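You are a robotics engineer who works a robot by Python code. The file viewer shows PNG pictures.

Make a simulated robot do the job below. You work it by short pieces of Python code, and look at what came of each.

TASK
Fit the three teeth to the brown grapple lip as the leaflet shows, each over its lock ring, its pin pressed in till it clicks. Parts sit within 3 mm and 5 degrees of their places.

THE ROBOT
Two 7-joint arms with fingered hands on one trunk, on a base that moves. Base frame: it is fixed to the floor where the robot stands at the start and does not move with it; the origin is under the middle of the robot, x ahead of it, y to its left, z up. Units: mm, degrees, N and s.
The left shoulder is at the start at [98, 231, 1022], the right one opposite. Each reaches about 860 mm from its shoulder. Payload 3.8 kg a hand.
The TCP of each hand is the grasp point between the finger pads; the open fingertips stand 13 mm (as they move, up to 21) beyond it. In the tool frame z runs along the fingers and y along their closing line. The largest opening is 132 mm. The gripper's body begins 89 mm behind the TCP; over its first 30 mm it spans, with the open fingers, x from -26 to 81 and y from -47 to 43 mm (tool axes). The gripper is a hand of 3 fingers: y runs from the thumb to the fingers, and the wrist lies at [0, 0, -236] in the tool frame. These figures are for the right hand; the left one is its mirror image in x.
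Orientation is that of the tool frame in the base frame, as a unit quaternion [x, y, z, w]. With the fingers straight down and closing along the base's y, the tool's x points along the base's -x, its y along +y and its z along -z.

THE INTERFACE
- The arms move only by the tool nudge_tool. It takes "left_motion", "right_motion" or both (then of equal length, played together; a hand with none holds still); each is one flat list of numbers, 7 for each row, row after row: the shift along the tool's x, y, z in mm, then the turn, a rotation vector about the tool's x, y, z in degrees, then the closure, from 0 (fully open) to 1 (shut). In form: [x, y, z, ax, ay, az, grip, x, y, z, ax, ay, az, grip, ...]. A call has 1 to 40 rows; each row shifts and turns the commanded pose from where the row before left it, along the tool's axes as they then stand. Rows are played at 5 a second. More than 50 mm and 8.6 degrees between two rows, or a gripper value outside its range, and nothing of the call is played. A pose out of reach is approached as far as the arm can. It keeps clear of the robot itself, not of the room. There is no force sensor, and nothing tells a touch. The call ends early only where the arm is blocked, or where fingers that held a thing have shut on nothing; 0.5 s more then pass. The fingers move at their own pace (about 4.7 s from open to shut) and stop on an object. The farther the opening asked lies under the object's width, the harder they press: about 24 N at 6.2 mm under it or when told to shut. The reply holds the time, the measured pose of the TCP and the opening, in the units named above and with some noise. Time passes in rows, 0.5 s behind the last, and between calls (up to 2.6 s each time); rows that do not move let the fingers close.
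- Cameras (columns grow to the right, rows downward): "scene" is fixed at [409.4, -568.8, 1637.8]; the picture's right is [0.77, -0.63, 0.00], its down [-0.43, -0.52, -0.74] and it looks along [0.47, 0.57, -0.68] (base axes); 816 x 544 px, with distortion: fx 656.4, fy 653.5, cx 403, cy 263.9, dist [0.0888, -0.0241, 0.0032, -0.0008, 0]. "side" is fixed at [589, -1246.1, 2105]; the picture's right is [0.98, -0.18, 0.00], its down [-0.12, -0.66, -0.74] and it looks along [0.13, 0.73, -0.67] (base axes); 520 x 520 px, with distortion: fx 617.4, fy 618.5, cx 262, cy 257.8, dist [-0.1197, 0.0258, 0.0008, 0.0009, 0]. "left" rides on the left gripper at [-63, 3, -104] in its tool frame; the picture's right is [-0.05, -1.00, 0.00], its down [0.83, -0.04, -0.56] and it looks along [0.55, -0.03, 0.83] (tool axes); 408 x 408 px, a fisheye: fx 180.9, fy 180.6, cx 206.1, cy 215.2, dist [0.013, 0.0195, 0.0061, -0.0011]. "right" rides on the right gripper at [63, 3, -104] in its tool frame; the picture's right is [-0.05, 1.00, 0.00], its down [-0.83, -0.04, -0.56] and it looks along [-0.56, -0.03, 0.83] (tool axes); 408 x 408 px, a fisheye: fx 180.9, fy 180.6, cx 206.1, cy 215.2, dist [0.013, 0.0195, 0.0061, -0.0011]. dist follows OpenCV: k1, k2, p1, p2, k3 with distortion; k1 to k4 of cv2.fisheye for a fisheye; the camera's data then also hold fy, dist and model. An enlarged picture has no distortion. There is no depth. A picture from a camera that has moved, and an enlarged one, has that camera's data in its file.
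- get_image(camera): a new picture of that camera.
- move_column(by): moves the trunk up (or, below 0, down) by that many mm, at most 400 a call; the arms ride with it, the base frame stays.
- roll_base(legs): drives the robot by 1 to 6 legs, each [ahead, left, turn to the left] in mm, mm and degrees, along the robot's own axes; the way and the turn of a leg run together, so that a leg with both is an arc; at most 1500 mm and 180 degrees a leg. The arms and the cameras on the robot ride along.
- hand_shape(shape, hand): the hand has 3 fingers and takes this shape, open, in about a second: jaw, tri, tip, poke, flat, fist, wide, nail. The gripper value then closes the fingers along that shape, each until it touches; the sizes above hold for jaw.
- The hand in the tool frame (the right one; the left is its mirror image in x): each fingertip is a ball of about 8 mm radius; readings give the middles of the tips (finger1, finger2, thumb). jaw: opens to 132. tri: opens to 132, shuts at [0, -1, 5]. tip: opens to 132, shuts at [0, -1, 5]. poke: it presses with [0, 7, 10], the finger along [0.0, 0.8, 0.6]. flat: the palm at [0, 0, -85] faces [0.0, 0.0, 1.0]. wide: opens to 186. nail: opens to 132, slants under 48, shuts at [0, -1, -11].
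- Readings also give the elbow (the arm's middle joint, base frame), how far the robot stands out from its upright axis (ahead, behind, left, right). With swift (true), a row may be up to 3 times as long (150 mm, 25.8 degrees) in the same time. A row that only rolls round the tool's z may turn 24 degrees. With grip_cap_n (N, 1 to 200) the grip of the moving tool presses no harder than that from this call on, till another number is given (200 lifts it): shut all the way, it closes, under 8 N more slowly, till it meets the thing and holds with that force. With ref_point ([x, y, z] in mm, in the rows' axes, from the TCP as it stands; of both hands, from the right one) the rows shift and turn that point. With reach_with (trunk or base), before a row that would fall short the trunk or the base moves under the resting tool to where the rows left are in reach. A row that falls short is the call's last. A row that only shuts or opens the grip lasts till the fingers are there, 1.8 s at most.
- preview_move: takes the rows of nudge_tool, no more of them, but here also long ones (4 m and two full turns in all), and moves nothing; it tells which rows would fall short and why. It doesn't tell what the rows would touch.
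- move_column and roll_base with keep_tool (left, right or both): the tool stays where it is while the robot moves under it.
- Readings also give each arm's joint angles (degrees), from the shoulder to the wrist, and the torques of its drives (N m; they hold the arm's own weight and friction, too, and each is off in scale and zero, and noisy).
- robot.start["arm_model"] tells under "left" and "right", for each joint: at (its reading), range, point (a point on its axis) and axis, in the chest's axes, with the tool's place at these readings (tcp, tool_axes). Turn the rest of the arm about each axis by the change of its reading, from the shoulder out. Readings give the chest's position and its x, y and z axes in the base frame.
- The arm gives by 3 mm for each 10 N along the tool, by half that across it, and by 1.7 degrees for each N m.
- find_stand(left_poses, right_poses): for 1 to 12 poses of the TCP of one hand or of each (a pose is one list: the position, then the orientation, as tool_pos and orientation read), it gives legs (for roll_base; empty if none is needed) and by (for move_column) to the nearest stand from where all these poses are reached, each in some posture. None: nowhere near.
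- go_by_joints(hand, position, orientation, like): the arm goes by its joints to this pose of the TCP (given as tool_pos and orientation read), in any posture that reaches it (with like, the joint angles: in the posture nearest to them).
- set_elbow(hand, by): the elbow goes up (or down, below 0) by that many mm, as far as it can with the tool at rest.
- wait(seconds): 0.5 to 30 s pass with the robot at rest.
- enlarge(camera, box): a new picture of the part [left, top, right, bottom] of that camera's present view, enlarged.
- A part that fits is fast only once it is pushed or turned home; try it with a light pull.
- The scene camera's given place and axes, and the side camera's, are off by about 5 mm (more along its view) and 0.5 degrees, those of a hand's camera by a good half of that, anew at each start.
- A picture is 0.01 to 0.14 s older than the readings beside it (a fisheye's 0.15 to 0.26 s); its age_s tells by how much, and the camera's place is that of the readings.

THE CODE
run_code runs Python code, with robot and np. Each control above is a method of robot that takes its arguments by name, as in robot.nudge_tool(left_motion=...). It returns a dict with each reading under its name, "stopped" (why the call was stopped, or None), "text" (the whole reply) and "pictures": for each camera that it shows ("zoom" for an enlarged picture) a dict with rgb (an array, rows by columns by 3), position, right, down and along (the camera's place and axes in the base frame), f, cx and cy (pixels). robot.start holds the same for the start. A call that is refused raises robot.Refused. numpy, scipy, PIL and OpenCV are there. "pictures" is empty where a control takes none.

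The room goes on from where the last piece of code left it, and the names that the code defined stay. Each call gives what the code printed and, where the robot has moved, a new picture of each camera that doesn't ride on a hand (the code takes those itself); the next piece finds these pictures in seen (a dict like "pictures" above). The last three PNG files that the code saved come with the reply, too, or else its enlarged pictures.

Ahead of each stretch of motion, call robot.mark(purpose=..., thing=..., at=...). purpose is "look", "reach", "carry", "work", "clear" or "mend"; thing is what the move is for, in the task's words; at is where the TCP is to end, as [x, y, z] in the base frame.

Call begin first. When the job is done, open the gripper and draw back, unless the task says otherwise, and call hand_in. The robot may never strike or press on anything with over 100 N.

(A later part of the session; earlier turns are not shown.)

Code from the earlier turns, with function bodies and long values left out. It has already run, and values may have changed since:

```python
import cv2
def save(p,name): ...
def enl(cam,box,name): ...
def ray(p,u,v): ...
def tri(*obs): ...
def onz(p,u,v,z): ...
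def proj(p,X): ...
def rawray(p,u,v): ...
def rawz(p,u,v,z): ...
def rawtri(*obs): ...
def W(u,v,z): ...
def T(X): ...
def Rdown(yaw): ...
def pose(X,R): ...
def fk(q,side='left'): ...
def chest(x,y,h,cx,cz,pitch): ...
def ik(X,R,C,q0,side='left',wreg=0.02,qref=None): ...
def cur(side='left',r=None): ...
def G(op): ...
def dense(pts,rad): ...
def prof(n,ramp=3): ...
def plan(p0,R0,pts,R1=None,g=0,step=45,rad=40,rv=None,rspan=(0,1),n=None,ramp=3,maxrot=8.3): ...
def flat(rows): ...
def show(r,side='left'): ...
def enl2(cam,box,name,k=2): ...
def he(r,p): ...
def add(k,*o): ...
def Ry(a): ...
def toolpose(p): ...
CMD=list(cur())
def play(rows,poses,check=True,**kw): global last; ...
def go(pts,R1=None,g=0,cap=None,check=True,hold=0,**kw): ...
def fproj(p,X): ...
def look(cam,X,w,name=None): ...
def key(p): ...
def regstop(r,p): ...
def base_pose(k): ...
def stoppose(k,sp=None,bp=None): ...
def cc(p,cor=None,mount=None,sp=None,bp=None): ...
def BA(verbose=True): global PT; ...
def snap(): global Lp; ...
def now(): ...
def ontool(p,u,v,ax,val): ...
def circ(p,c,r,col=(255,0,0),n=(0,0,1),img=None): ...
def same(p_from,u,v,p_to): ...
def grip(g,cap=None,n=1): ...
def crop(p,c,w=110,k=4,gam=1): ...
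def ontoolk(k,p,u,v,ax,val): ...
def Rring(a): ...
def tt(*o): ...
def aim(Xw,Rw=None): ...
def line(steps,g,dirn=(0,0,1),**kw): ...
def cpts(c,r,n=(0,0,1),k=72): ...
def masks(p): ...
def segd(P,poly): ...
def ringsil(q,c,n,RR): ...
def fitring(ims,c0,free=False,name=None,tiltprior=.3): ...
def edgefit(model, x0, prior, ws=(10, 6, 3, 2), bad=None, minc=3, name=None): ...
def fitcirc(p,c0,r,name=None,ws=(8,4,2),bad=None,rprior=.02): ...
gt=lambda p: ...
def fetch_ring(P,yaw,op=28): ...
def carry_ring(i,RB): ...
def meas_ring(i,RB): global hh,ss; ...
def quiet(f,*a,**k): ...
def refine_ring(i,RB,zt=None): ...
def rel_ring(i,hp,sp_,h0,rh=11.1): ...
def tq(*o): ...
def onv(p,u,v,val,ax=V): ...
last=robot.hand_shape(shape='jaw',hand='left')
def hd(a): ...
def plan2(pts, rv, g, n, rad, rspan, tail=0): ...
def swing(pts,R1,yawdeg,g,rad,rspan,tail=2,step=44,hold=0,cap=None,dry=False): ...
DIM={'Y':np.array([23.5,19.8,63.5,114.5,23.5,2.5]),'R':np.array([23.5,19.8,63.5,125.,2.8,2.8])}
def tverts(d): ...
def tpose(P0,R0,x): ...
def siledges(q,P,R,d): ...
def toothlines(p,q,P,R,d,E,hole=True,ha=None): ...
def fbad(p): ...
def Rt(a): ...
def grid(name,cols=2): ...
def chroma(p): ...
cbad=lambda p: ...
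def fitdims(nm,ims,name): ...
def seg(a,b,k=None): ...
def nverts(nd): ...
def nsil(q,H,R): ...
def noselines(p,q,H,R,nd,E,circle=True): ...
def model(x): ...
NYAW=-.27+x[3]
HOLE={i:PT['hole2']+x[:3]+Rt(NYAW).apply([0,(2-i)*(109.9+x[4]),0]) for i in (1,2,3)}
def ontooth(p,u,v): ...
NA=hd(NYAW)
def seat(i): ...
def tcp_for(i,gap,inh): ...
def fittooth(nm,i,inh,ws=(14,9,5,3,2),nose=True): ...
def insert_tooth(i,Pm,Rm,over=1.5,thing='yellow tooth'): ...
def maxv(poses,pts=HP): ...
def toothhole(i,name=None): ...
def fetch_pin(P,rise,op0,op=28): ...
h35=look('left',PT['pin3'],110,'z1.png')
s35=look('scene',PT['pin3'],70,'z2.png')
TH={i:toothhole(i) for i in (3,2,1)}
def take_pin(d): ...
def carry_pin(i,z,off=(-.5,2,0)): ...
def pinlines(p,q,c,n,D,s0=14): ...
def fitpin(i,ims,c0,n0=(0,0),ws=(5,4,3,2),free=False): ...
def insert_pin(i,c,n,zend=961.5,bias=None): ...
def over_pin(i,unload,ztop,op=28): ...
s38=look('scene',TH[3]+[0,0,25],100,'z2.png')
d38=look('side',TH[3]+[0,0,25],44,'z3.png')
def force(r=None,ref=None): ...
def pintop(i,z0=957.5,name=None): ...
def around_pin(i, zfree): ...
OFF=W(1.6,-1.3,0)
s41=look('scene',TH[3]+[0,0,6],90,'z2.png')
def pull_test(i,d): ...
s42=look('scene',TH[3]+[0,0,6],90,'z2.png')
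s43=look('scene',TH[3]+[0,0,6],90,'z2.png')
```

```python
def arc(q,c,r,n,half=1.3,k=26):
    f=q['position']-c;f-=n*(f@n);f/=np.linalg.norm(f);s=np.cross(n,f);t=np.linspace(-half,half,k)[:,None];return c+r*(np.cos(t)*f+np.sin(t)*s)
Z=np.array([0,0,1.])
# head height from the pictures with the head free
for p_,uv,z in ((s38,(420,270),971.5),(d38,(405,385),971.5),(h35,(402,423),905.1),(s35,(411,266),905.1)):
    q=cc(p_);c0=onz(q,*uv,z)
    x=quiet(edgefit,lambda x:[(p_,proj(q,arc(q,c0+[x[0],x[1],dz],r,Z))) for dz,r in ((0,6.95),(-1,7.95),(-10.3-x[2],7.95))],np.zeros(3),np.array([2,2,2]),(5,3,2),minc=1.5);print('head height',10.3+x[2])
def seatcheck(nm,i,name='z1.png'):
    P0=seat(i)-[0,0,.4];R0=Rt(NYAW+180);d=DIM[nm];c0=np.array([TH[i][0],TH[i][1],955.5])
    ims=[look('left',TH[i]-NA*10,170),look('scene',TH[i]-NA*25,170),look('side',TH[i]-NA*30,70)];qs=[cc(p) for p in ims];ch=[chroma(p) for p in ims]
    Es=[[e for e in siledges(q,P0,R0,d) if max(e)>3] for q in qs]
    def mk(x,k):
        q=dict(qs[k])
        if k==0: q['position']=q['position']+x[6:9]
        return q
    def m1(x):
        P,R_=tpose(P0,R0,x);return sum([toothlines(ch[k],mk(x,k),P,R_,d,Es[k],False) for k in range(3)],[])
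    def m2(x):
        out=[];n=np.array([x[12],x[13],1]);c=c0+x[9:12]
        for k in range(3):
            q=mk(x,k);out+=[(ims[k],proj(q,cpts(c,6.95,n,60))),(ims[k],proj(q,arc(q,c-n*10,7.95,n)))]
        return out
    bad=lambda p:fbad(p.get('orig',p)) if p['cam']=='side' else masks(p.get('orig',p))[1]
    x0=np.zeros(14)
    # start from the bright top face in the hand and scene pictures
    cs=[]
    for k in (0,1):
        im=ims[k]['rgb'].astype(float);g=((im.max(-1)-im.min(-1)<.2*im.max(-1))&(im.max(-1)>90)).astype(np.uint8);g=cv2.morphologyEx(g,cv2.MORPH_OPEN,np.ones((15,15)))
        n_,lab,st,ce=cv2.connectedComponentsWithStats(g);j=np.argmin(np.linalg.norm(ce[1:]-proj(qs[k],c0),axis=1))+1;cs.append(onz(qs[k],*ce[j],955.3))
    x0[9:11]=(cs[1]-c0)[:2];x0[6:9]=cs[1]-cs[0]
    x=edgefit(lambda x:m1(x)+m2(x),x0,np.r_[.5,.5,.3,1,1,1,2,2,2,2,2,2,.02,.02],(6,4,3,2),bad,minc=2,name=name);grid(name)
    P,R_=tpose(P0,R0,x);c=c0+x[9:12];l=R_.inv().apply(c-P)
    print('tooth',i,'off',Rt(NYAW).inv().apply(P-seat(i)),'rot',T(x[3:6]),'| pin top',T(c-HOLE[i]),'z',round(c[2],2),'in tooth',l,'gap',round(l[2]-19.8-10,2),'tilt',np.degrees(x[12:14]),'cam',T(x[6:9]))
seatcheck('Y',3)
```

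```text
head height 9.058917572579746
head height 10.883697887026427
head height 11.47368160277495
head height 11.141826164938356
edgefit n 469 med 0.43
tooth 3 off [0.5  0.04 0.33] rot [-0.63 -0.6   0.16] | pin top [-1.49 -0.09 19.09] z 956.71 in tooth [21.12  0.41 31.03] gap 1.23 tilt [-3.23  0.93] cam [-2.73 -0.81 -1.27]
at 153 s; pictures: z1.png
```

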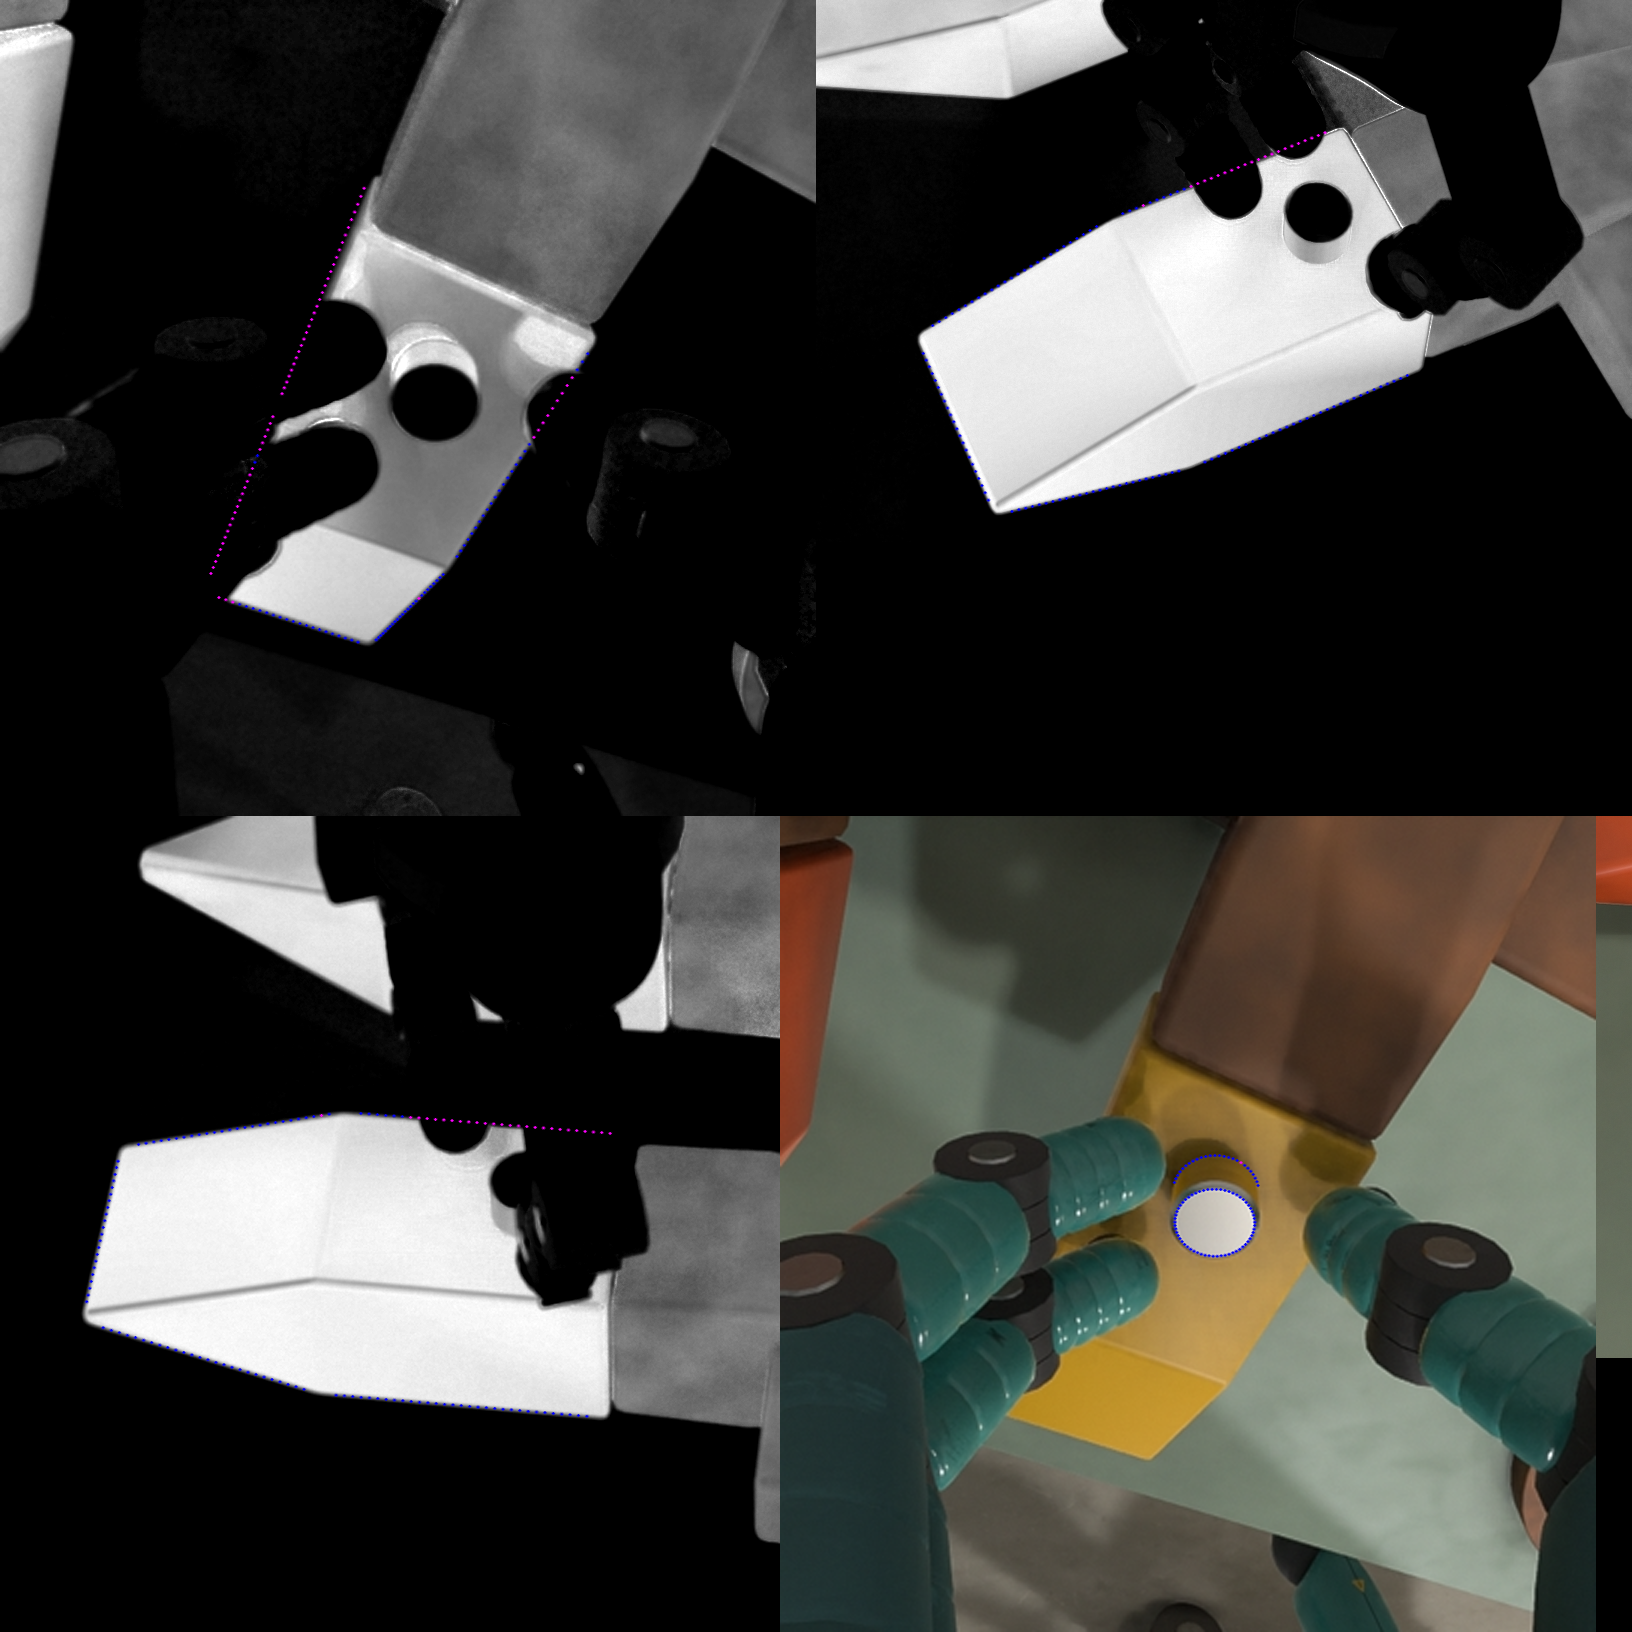

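```python
print(T(CMD[0]), PT, TH)
```

```text
[ 789.93 -103.17  963.7 ] {'pin1': array([1004.49,  230.35,  905.  ]), 'pin2': array([985.76, 167.98, 905.03]), 'pin3': array([967.03, 105.52, 905.09]), 'ring1': array([958.46, 241.87, 865.48]), 'ring2': array([945.81, 197.58, 865.45]), 'ring3': array([932.87, 154.49, 865.61]), 'trayTL': array([930.76, 288.58, 857.59]), 'trayBL': array([873.67,  97.21, 857.58]), 'trayBLb': array([874.03,  97.8 , 850.32]), 'blkBR': array([973.74,  67.47, 885.94]), 'blkBRb': array([974.02,  67.66, 850.98]), 'blkBL': array([940.54,  77.21, 885.92]), 'blkTL': array([997.65, 268.46, 885.92]), 'blkTR': array([1030.78,  258.05,  885.93]), 'hole1': array([ 790.82, -107.8 ,  937.39]), 'hole2': array([ 759.36, -213.1 ,  937.41]), 'hole3': array([ 727.77, -318.37,  937.48]), 'n1b': array([ 762.17, -112.91,  934.74]), 'n2b': array([ 730.77, -217.95,  934.8 ]), 'n3b': array([ 699.11, -323.26,  934.74]), 'n1c': array([ 804.97, -128.73,  937.44]), 'n2c': array([ 773.51, -233.61,  937.47]), 'n3c': array([ 741.94, -339.09,  937.47]), 'Y1hole': array([878.86, 459.84, 889.78]), 'Y2hole': array([889.45, 361.88, 889.77]), 'Rhole': array([1114.37,  263.07,  889.75]), 'tA2': array([932.96, 177.4 , 919.56]), 'tB2': array([910.1 , 174.92, 919.01]), 'tT2': array([925.58, 128.34, 919.18]), 'tA1': array([ 938.92,   75.46, 1189.86]), 'tT1': array([ 877.02,  -60.15, 1190.6 ]), 'tA3': array([942.13, 176.71, 868.04]), 'tB3': array([919.19, 174.25, 867.36]), 'tT3': array([934.62, 127.58, 867.85]), 'peg3': array([907.6 , 124.01, 862.55]), 'peg1': array([944.47, 247.95, 862.61]), 'peg2': array([925.84, 185.58, 862.6 ]), 'ring3b': array([931.55, 154.39, 865.49]), 'tA9': array([942.35, 178.01, 942.79]), 'tB9': array([919.36, 175.73, 942.92]), 'tT9': array([936.3 , 125.19, 943.17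])} {3: array([ 727.92, -318.45,  944.12]), 2: array([ 758.54, -213.01,  944.12]), 1: array([ 790.34, -106.96,  944.12])}
at 153 s; pictures: none, as the robot has not moved
```

```python
fetch_pin(PT['pin2'],55,28)
X,R=now();print(T(X))
h=look('left',PT['pin2']+[0,0,-6],110,'z1.png');s=look('scene',PT['pin2']+[0,0,-6],80,'z2.png')
```

```text
rows 22
t 157.7 stopped None | uvz [898.35 438.48 906.4 ] rot [ 0.33 -0.16 21.79] gap 28.1 tips [[-12.8, 22.2, 5.4], [11.7, 21.5, 5.0], [0.5, -23.0, 3.6]]
   q [108.7, 93.7, -88.4, 102.9, -78.0, 80.0, -33.0] tq [10.61, 4.08, 5.19, -0.7, -0.02, -0.09, -0.06] elbow uvz [ 644.53  582.27 1187.9 ]
he [ -61.79    3.55 -104.84] [-25.83  27.28 -90.01]
   cmd [897.81 436.92 905.03] cam-derived [898.   438.47 906.49] diff [0.19 1.54 1.46] rotdiff [ 0.33 -0.14 -0.23]
[898.14 438.47 906.45]
at 158 s; pictures: scene, side, z1.png, z2.png
```

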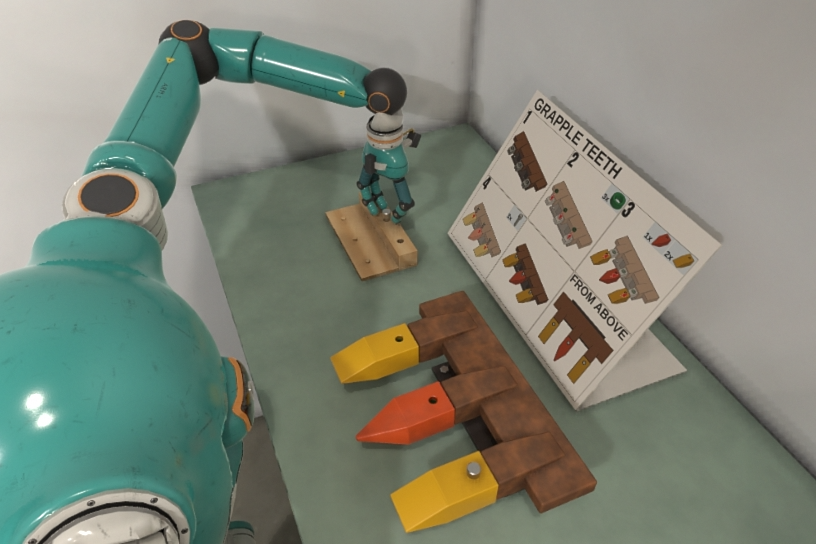

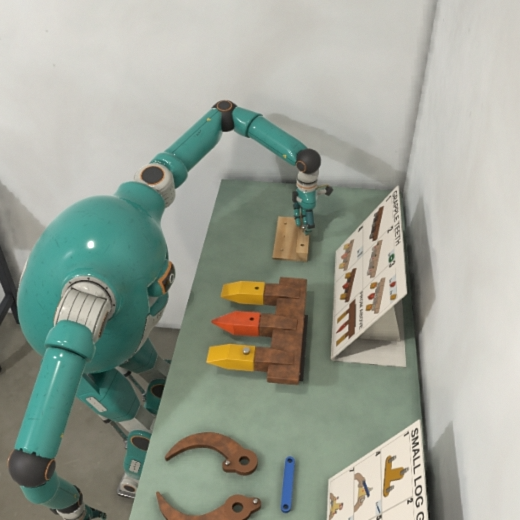

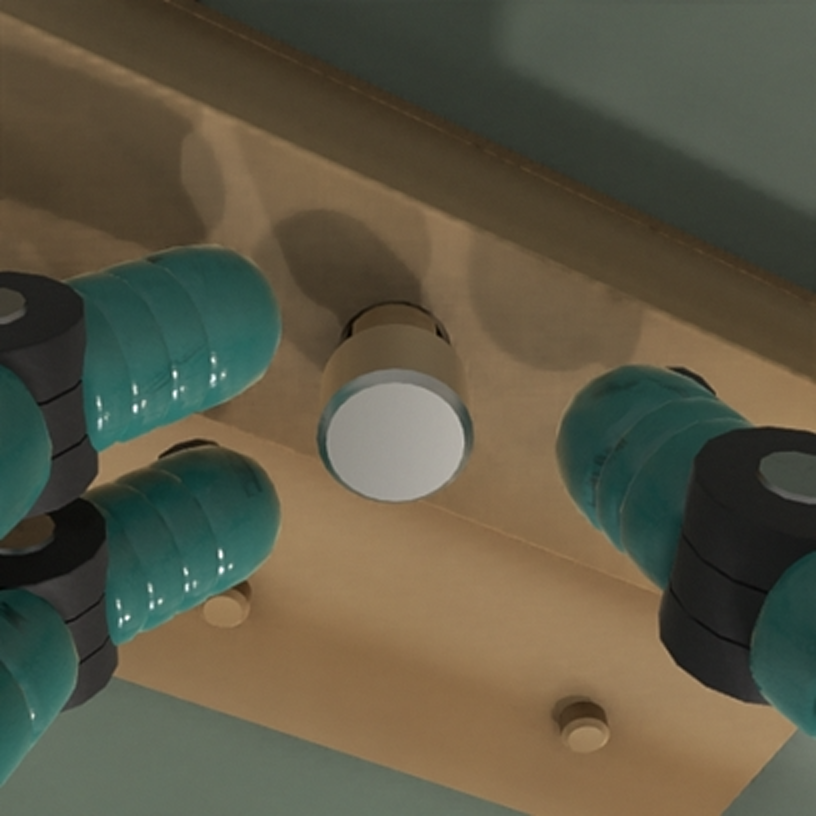

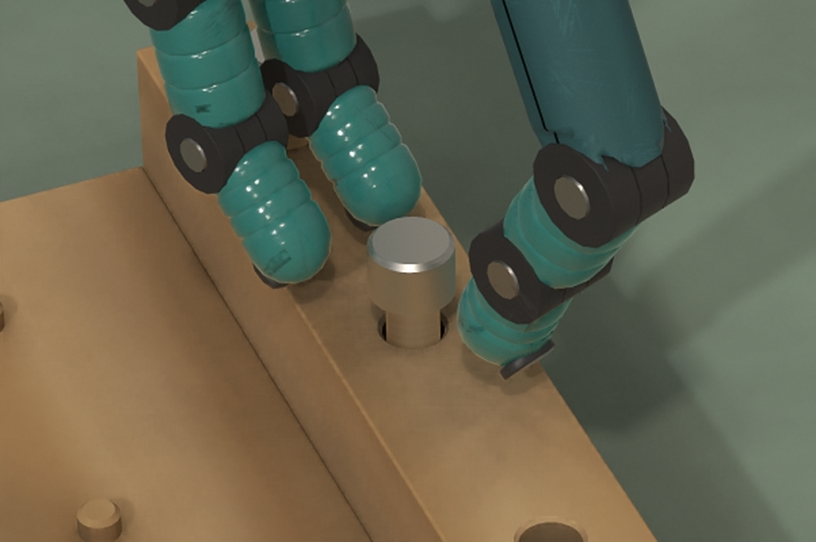

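```python
a,r=quiet(fitcirc,h,PT['pin2'],6.95,None,ws=(14,8,4,2));b,r2=quiet(fitcirc,s,PT['pin2'],6.95,None,ws=(8,4,2))
print(T(a),r,T(b),r2,'in tool',R.inv().apply(a-X),R.inv().apply(b-X))
for i in (1,2):
    t=toothhole(i);print(T(t-TH[i]));TH[i]=(TH[i]+t)/2
pintop(3)
```

```text
[898.18 440.72 905.03] 6.939850519791946 [898.27 439.75 905.03] 8.036214887818614 in tool [-0.86  2.06  1.44] [-0.59  1.13  1.43]
1 scene [-0.64  0.64  6.5 ] 5.55 side [-0.65  0.73  6.5 ] 5.49
[ 0. -0.  0.]
2 scene [-0.58 -0.28  6.5 ] 5.54 side [-0.73 -0.1   6.5 ] 5.48
[ 0. -0.  0.]
pin 3 top z 956.2 off [0.3  0.09]
at 158 s; pictures: 427_zoom.png, 428_zoom.png, 429_zoom.png
```

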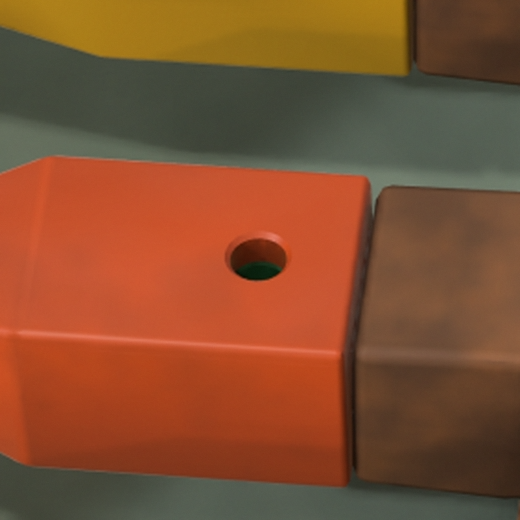

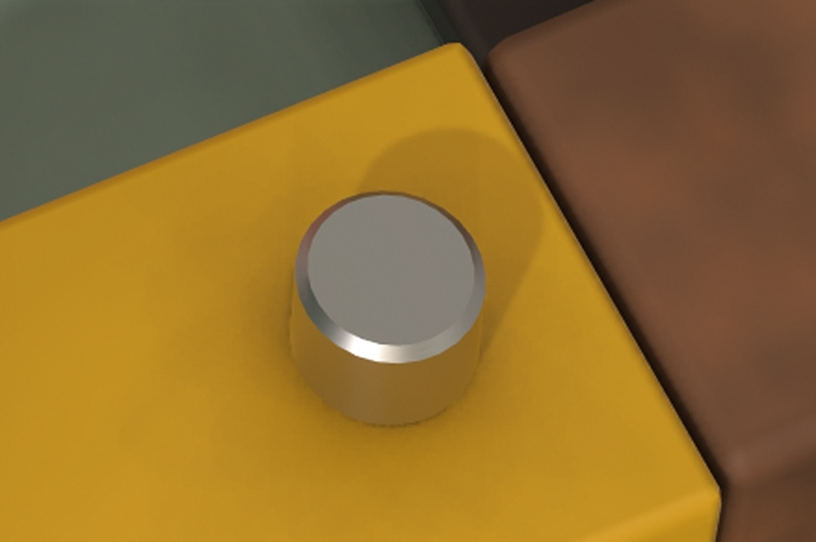

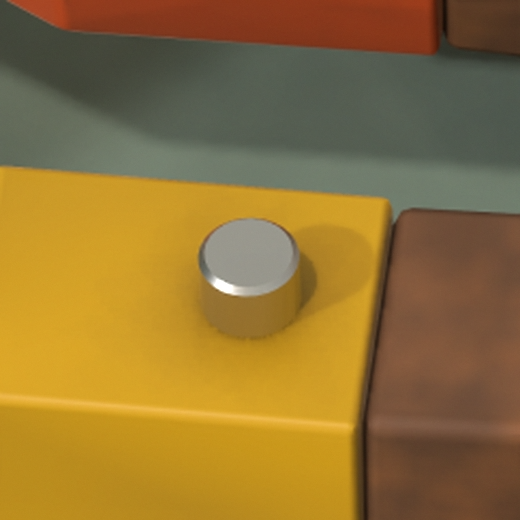

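```python
take_pin(CMD[1].apply([-0.2,0,1.5]))
print(last['stopped'])
gap=[v for k,v in last.items() if 'left' in k and ('gap' in k or 'open' in k)];print(gap)
assert 4<gap[0]<12
carry_pin(2,1004,off=np.array([-.5,2,0])-Ry(22).inv().apply(W(2,0,0)))
X,R=now(); h=look('left',X+[0,0,-30],130,'z2.png'); s=look('scene',X+[0,0,-30],110,'z3.png'); d=look('side',X+[0,0,-30],46)
c,n=fitpin(2,[h,s,d],X+R.apply([-0.8,1.5,-3.2]))
```

```text
t 159.3 stopped None | uvz [898.2  437.92 905.8 ] rot [ 0.31 -0.28 21.79] gap 7.6 tips [[-11.7, 11.2, 5.0], [11.8, 9.5, 4.8], [-0.1, -12.1, 3.2]]
   q [108.4, 93.7, -88.5, 103.0, -78.2, 79.7, -32.9] tq [10.63, 3.57, 5.64, -0.69, 0.06, -0.06, -0.02] elbow uvz [ 644.53  582.27 1187.9 ]
he [ -62.57    3.27 -102.52] [-25.98  27.29 -89.96]
   cmd [897.99 437.   903.53] cam-derived [898.42 438.05 903.71] diff [0.43 1.05 0.18] rotdiff [ 0.39 -0.14 -0.28]
None
[7.6]
t 163.6 stopped None | uvz [ 789.65    6.31 1004.3 ] rot [ 0.31 -0.28 21.79] gap 6.6 tips [[-11.7, 11.2, 5.0], [11.8, 9.5, 4.8], [0.6, -12.4, 4.4]]
   q [134.8, 37.6, -83.3, 99.9, -66.1, 84.5, 24.8] tq [14.81, 5.04, 5.2, -1.51, 0.06, -0.01, -0.06] elbow uvz [ 777.96  304.23 1257.5 ]
he [ -63.49    3.49 -103.51] [-25.99  27.32 -89.99]
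   cmd [ 790.11    6.58 1004.  ] cam-derived [ 790.62    6.92 1003.25] diff [ 0.51  0.35 -0.75] rotdiff [ 0.39 -0.13 -0.25]
edgefit n 151 med 0.2
tip-hole [ 1.6  -2.31 12.67] top-hole [ 1.72 -0.23 61.96] lean uv [0.14 2.41] dims [49.34  2.3   3.57  4.87  6.95] cam [-0.61  0.15  0.  ] -0.5628253070684429 top in tool [-0.44  2.97 -2.39]
at 164 s; pictures: scene, side, z2.png, z3.png, z1.png
```

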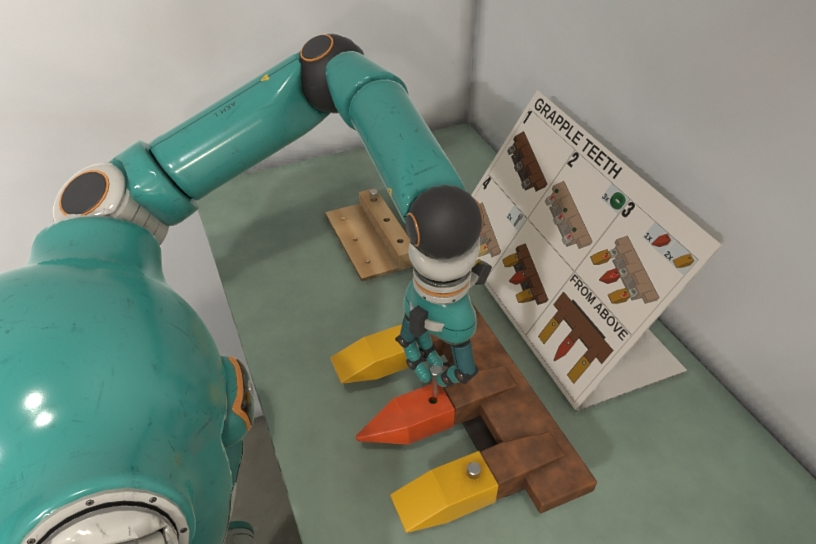

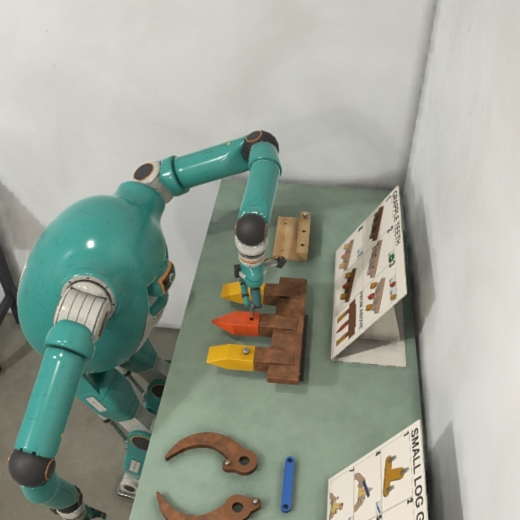

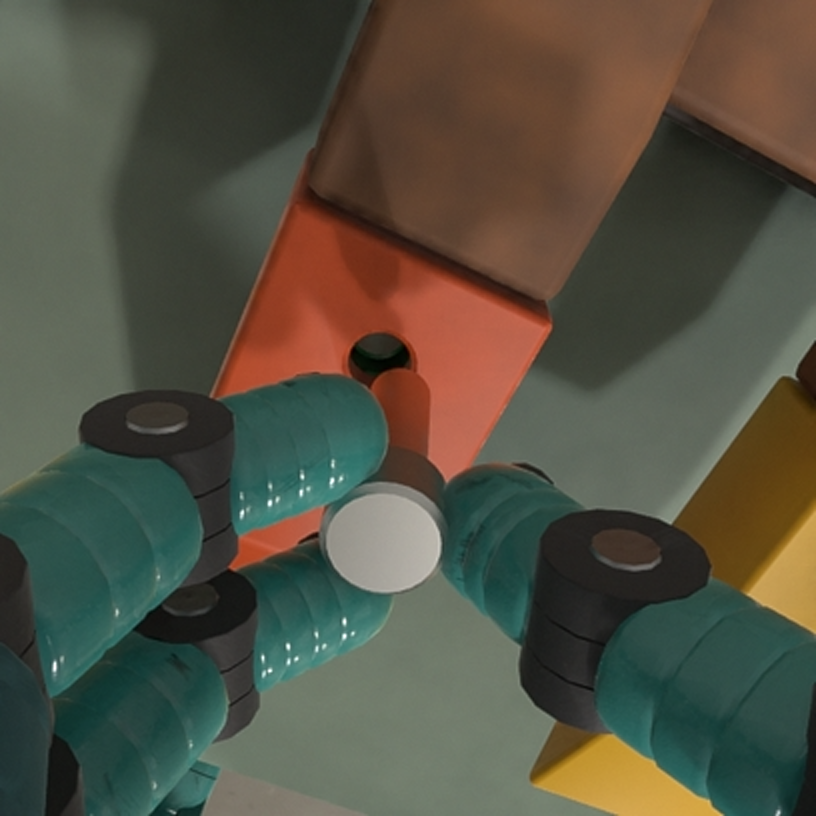

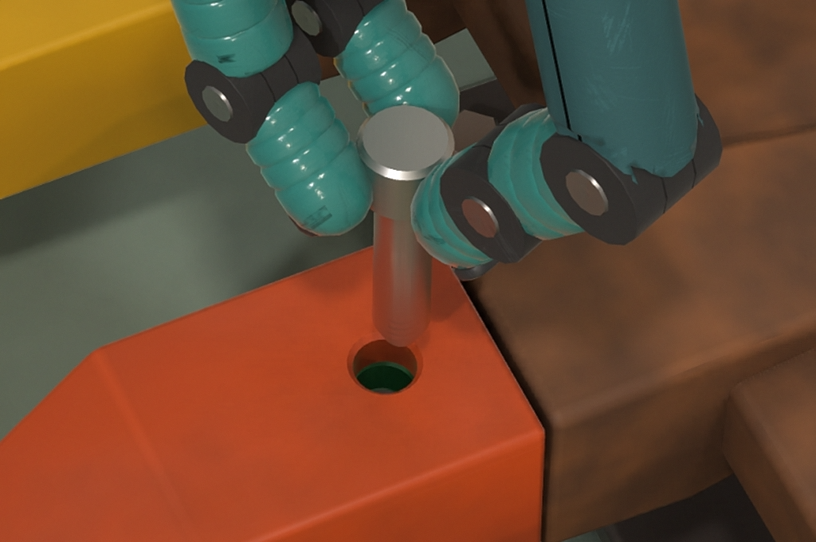

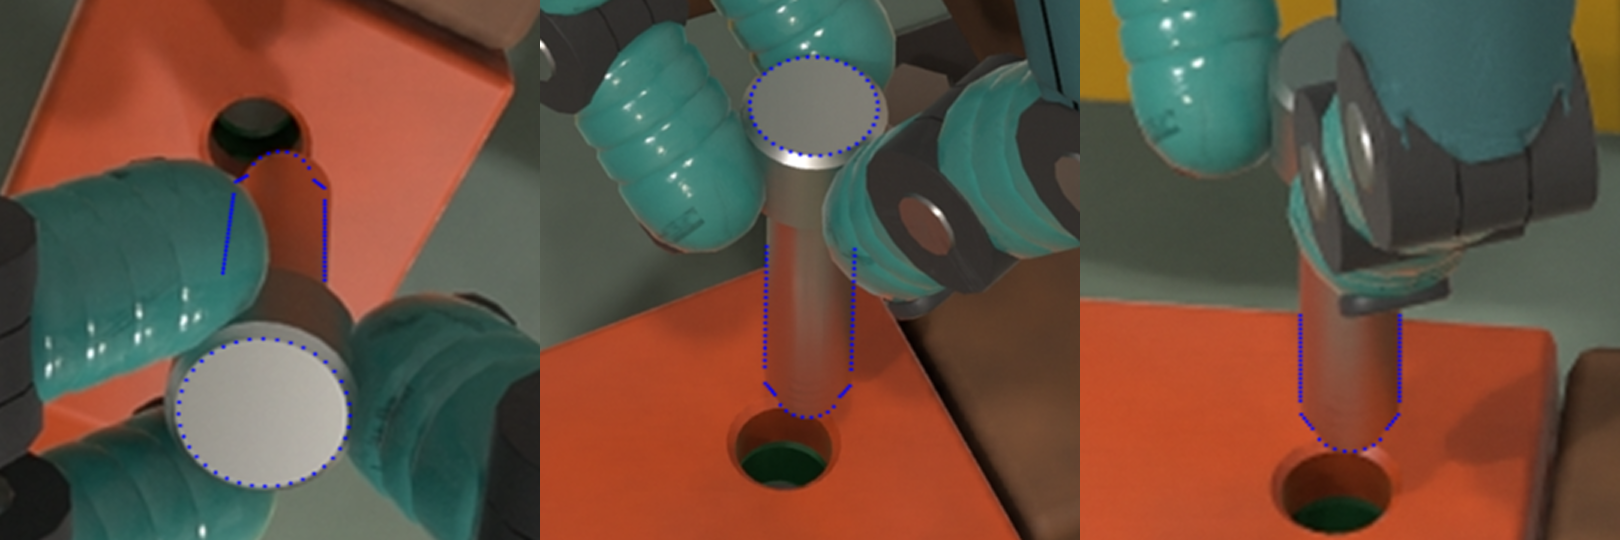

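```python
t0=np.array(last['left_joint torques'])
insert_pin(2,c,n,zend=965.5)
print('force',force(ref=t0))
X,R=now();print(T(X))
h=look('left',X+[0,0,-15],110,'z1.png'); s=look('scene',X+[0,0,-15],80,'z2.png'); d=look('side',X+[0,0,-15],40,'z3.png')
```

```text
t 166.4 stopped None | uvz [787.14   5.98 968.1 ] rot [ 2.13 -1.36 21.55] gap 7.2 tips [[-11.7, 9.4, 3.5], [12.2, 8.2, 5.0], [-0.3, -11.8, 3.4]]
   q [132.7, 35.2, -85.7, 100.6, -68.9, 83.2, 26.5] tq [12.5, 2.93, 3.12, -0.5, 0.22, -0.09, -0.03] elbow uvz [ 782.77  289.28 1241.2 ]
he [ -63.15    3.92 -106.9 ] [-25.99  27.34 -90.22]
   cmd [788.65   6.99 965.83] cam-derived [787.69   6.62 970.42] diff [-0.96 -0.37  4.59] rotdiff [ 0.15 -0.02 -0.25]
force [-1.22 -0.8  -7.41]
[787.47   6.37 969.49]
at 166 s; pictures: scene, side, z1.png, z2.png, z3.png
```

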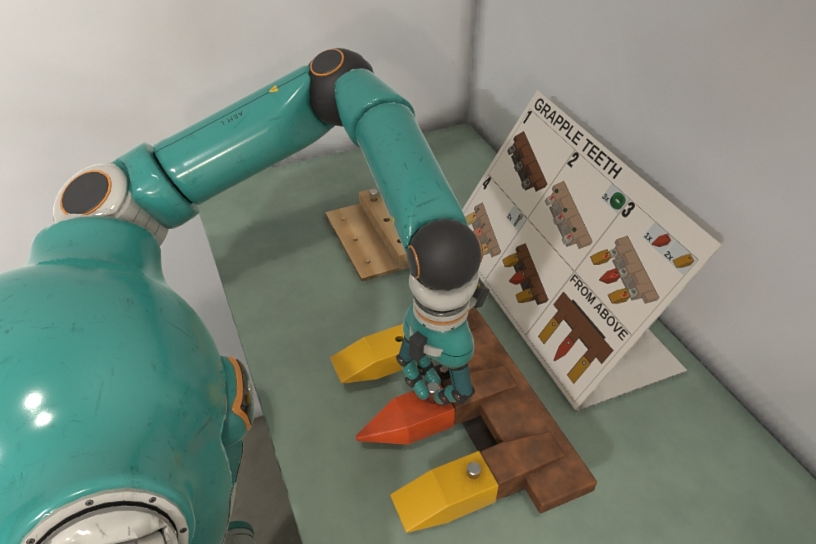

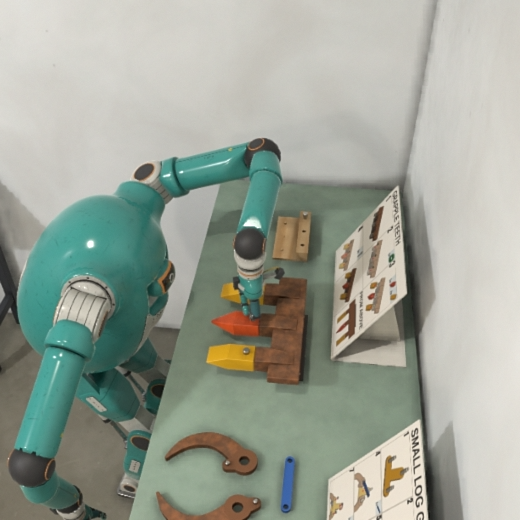

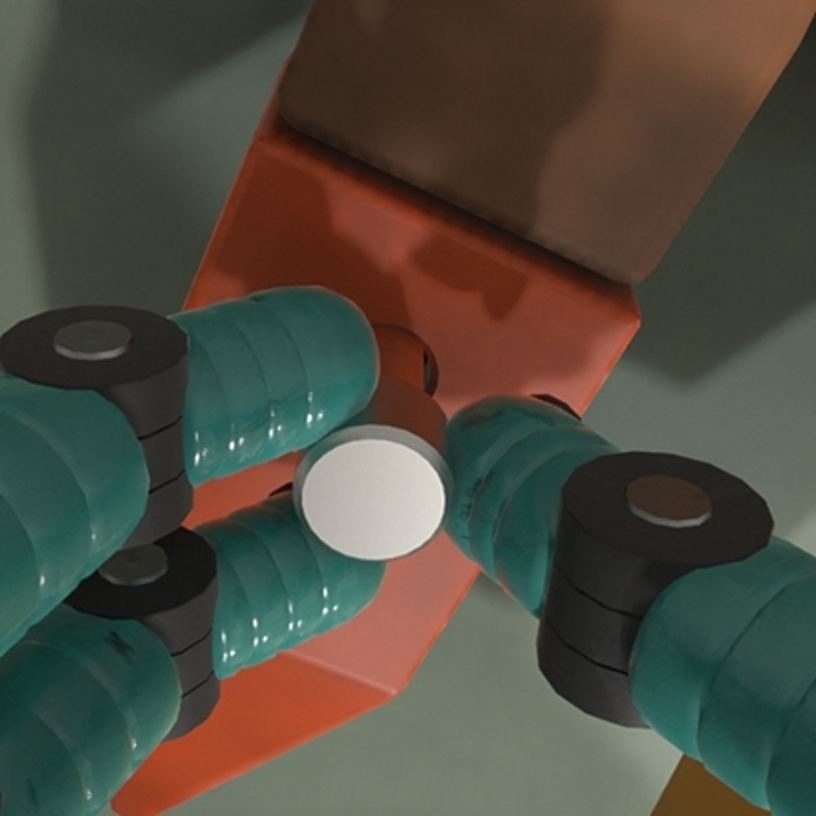

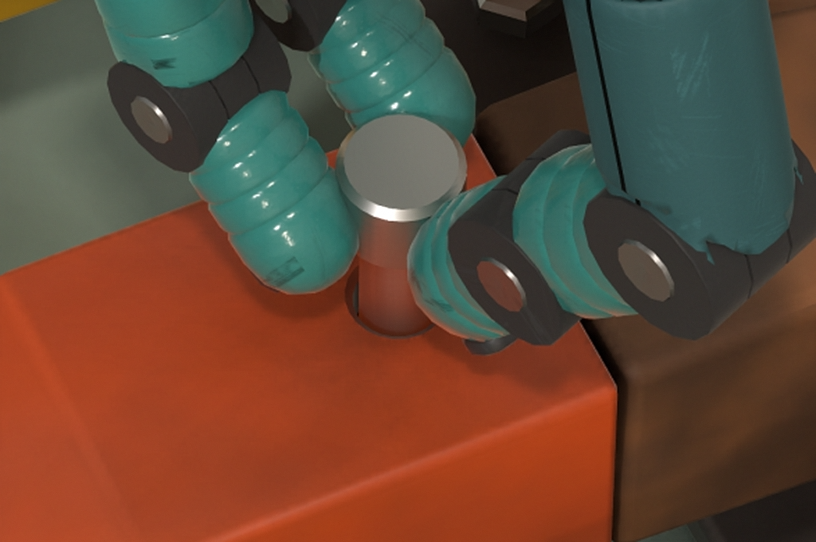

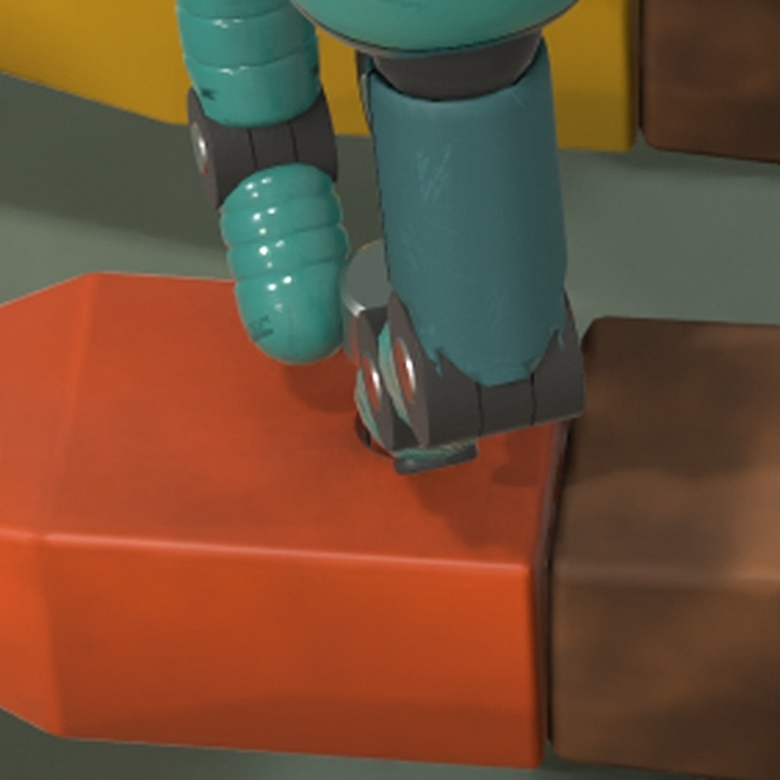

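```python
over_pin(2,unload=2.5,ztop=971.5)
X,R=now();tp=X+R.apply(np.array(last['left_fingertips'][2]));print('thumb - hole',T(tp-TH[2]),T(X))
h=look('left',TH[2]+[0,0,25],110,'z1.png'); s=look('scene',TH[2]+[0,0,25],80,'z2.png'); d=look('side',TH[2]+[0,0,25],40,'z3.png')
```

```text
t 167.7 stopped None | uvz [787.27   8.   967.3 ] rot [ 2.38 -1.27 21.78] gap 28.5 tips [[-11.8, 21.4, 5.1], [12.6, 22.3, 5.2], [-0.4, -23.8, 3.6]]
   q [132.6, 35.2, -85.8, 100.7, -68.9, 83.1, 26.6] tq [15.32, 4.67, 5.28, -1.62, 0.05, 0.03, -0.04] elbow uvz [ 782.77  289.28 1241.2 ]
he [ -62.45    2.1  -105.7 ] [-25.8   27.25 -89.99]
   cmd [788.65   6.99 968.33] cam-derived [788.11   6.88 968.15] diff [-0.55 -0.11 -0.18] rotdiff [ 0.26 -0.06 -0.26]
t 169.4 stopped None | uvz [777.88  31.41 989.2 ] rot [ 2.38 -1.27 21.78] gap 27.8 tips [[-11.8, 21.4, 5.1], [12.0, 22.3, 6.3], [-0.4, -23.8, 3.6]]
   q [133.7, 40.2, -84.0, 105.7, -67.1, 84.8, 27.4] tq [14.65, 4.09, 4.97, -1.37, 0.13, 0.12, -0.04] elbow uvz [ 779.    320.17 1256.  ]
he [ -62.13    4.02 -105.42] [-25.66  27.3  -90.  ]
   cmd [778.93  32.24 989.52] cam-derived [777.89  31.77 989.78] diff [-1.04 -0.48  0.26] rotdiff [ 0.15 -0.12 -0.22]
thumb - hole [-0.72  0.04 40.87] [777.89  31.62 989.55]
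at 169 s; pictures: scene, side, z1.png, z2.png, z3.png
```

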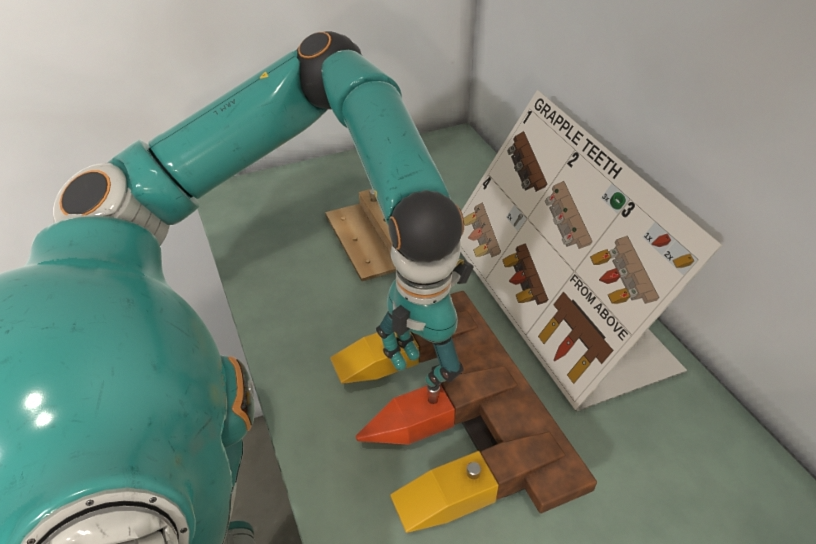

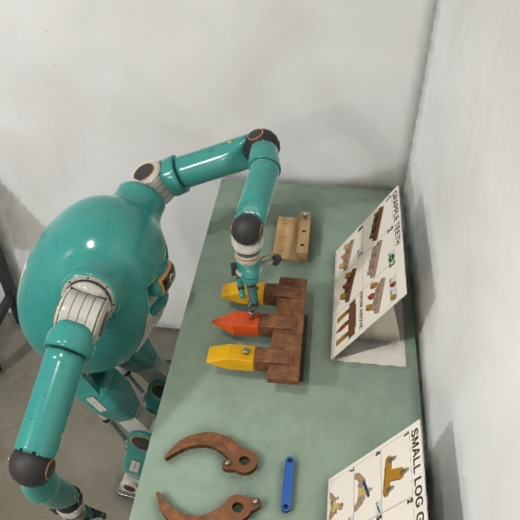

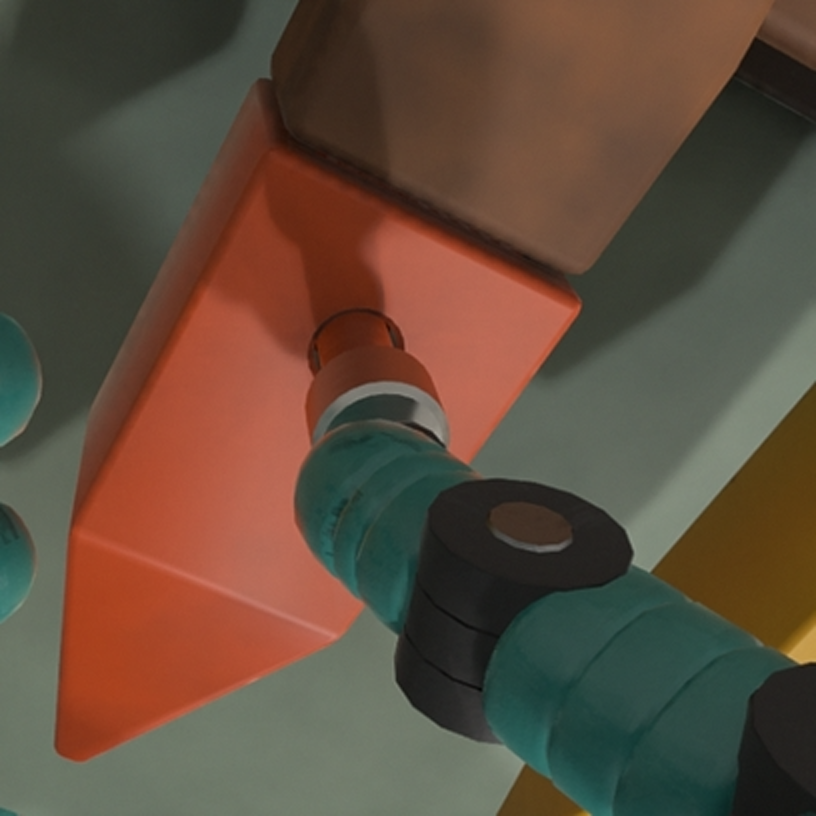

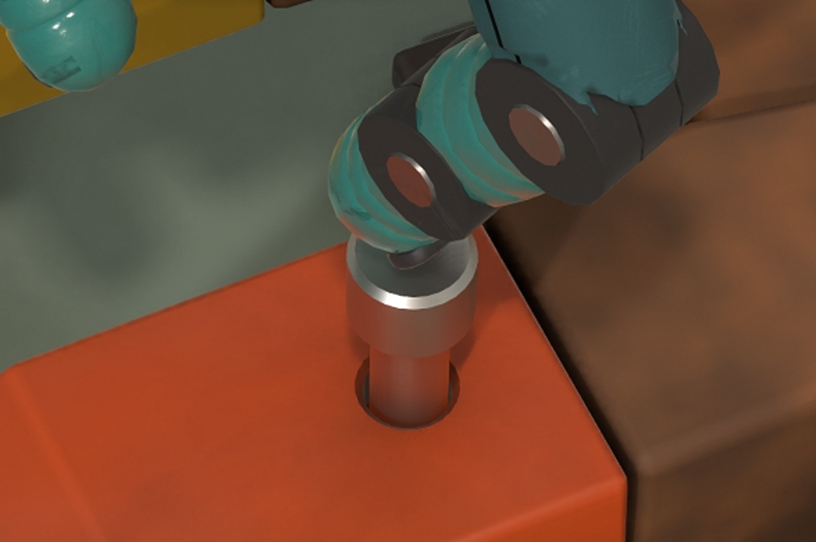

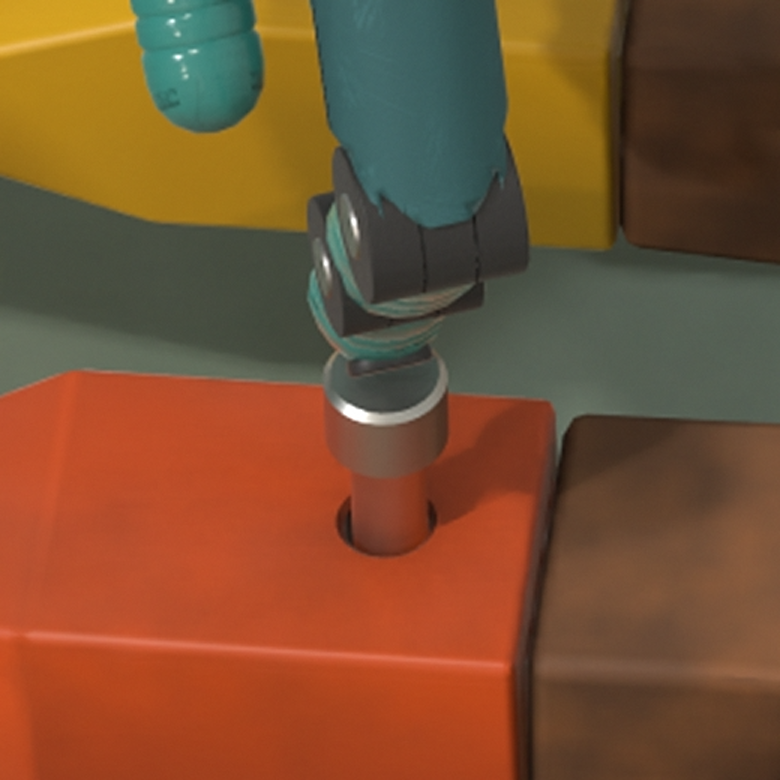

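```python
t0=np.array(last['left_joint torques'])
robot.mark(purpose='work',thing='pin',at=[X[0],X[1],968])
line([3,4,4,4,4,4,4,3.5,3,2.5,0],G(28),(0,0,-1))
print('force',force(ref=t0));X,R=now();print(T(X))
h=look('left',TH[2]+[0,0,12],110,'z1.png'); s=look('scene',TH[2]+[0,0,12],80,'z2.png'); d=look('side',TH[2]+[0,0,12],40,'z3.png')
pintop(2)
```

```text
t 172.1 stopped None | uvz [780.05  29.34 968.5 ] rot [ 0.16 -1.3  21.79] gap 27.8 tips [[-11.8, 21.4, 5.1], [12.0, 22.3, 6.3], [-0.1, -19.7, 1.8]]
   q [132.5, 40.5, -85.7, 107.9, -70.0, 80.7, 28.7] tq [3.17, -1.62, -4.01, 2.68, 0.63, 0.06, -0.08] elbow uvz [ 782.43  325.14 1246.  ]
he [ -59.96    4.43 -104.57] [-25.92  27.12 -90.17]
   cmd [778.93  32.24 953.52] cam-derived [777.69  29.71 968.21] diff [-1.24 -2.53 14.69] rotdiff [-1.7  -0.5  -0.15]
force [ -1.98  -0.29 -32.18]
[778.64  29.56 968.33]
pin 2 top z 956.14 off [ 0.2  -0.12]
at 172 s; pictures: scene, side, z1.png, z2.png, z3.png
```

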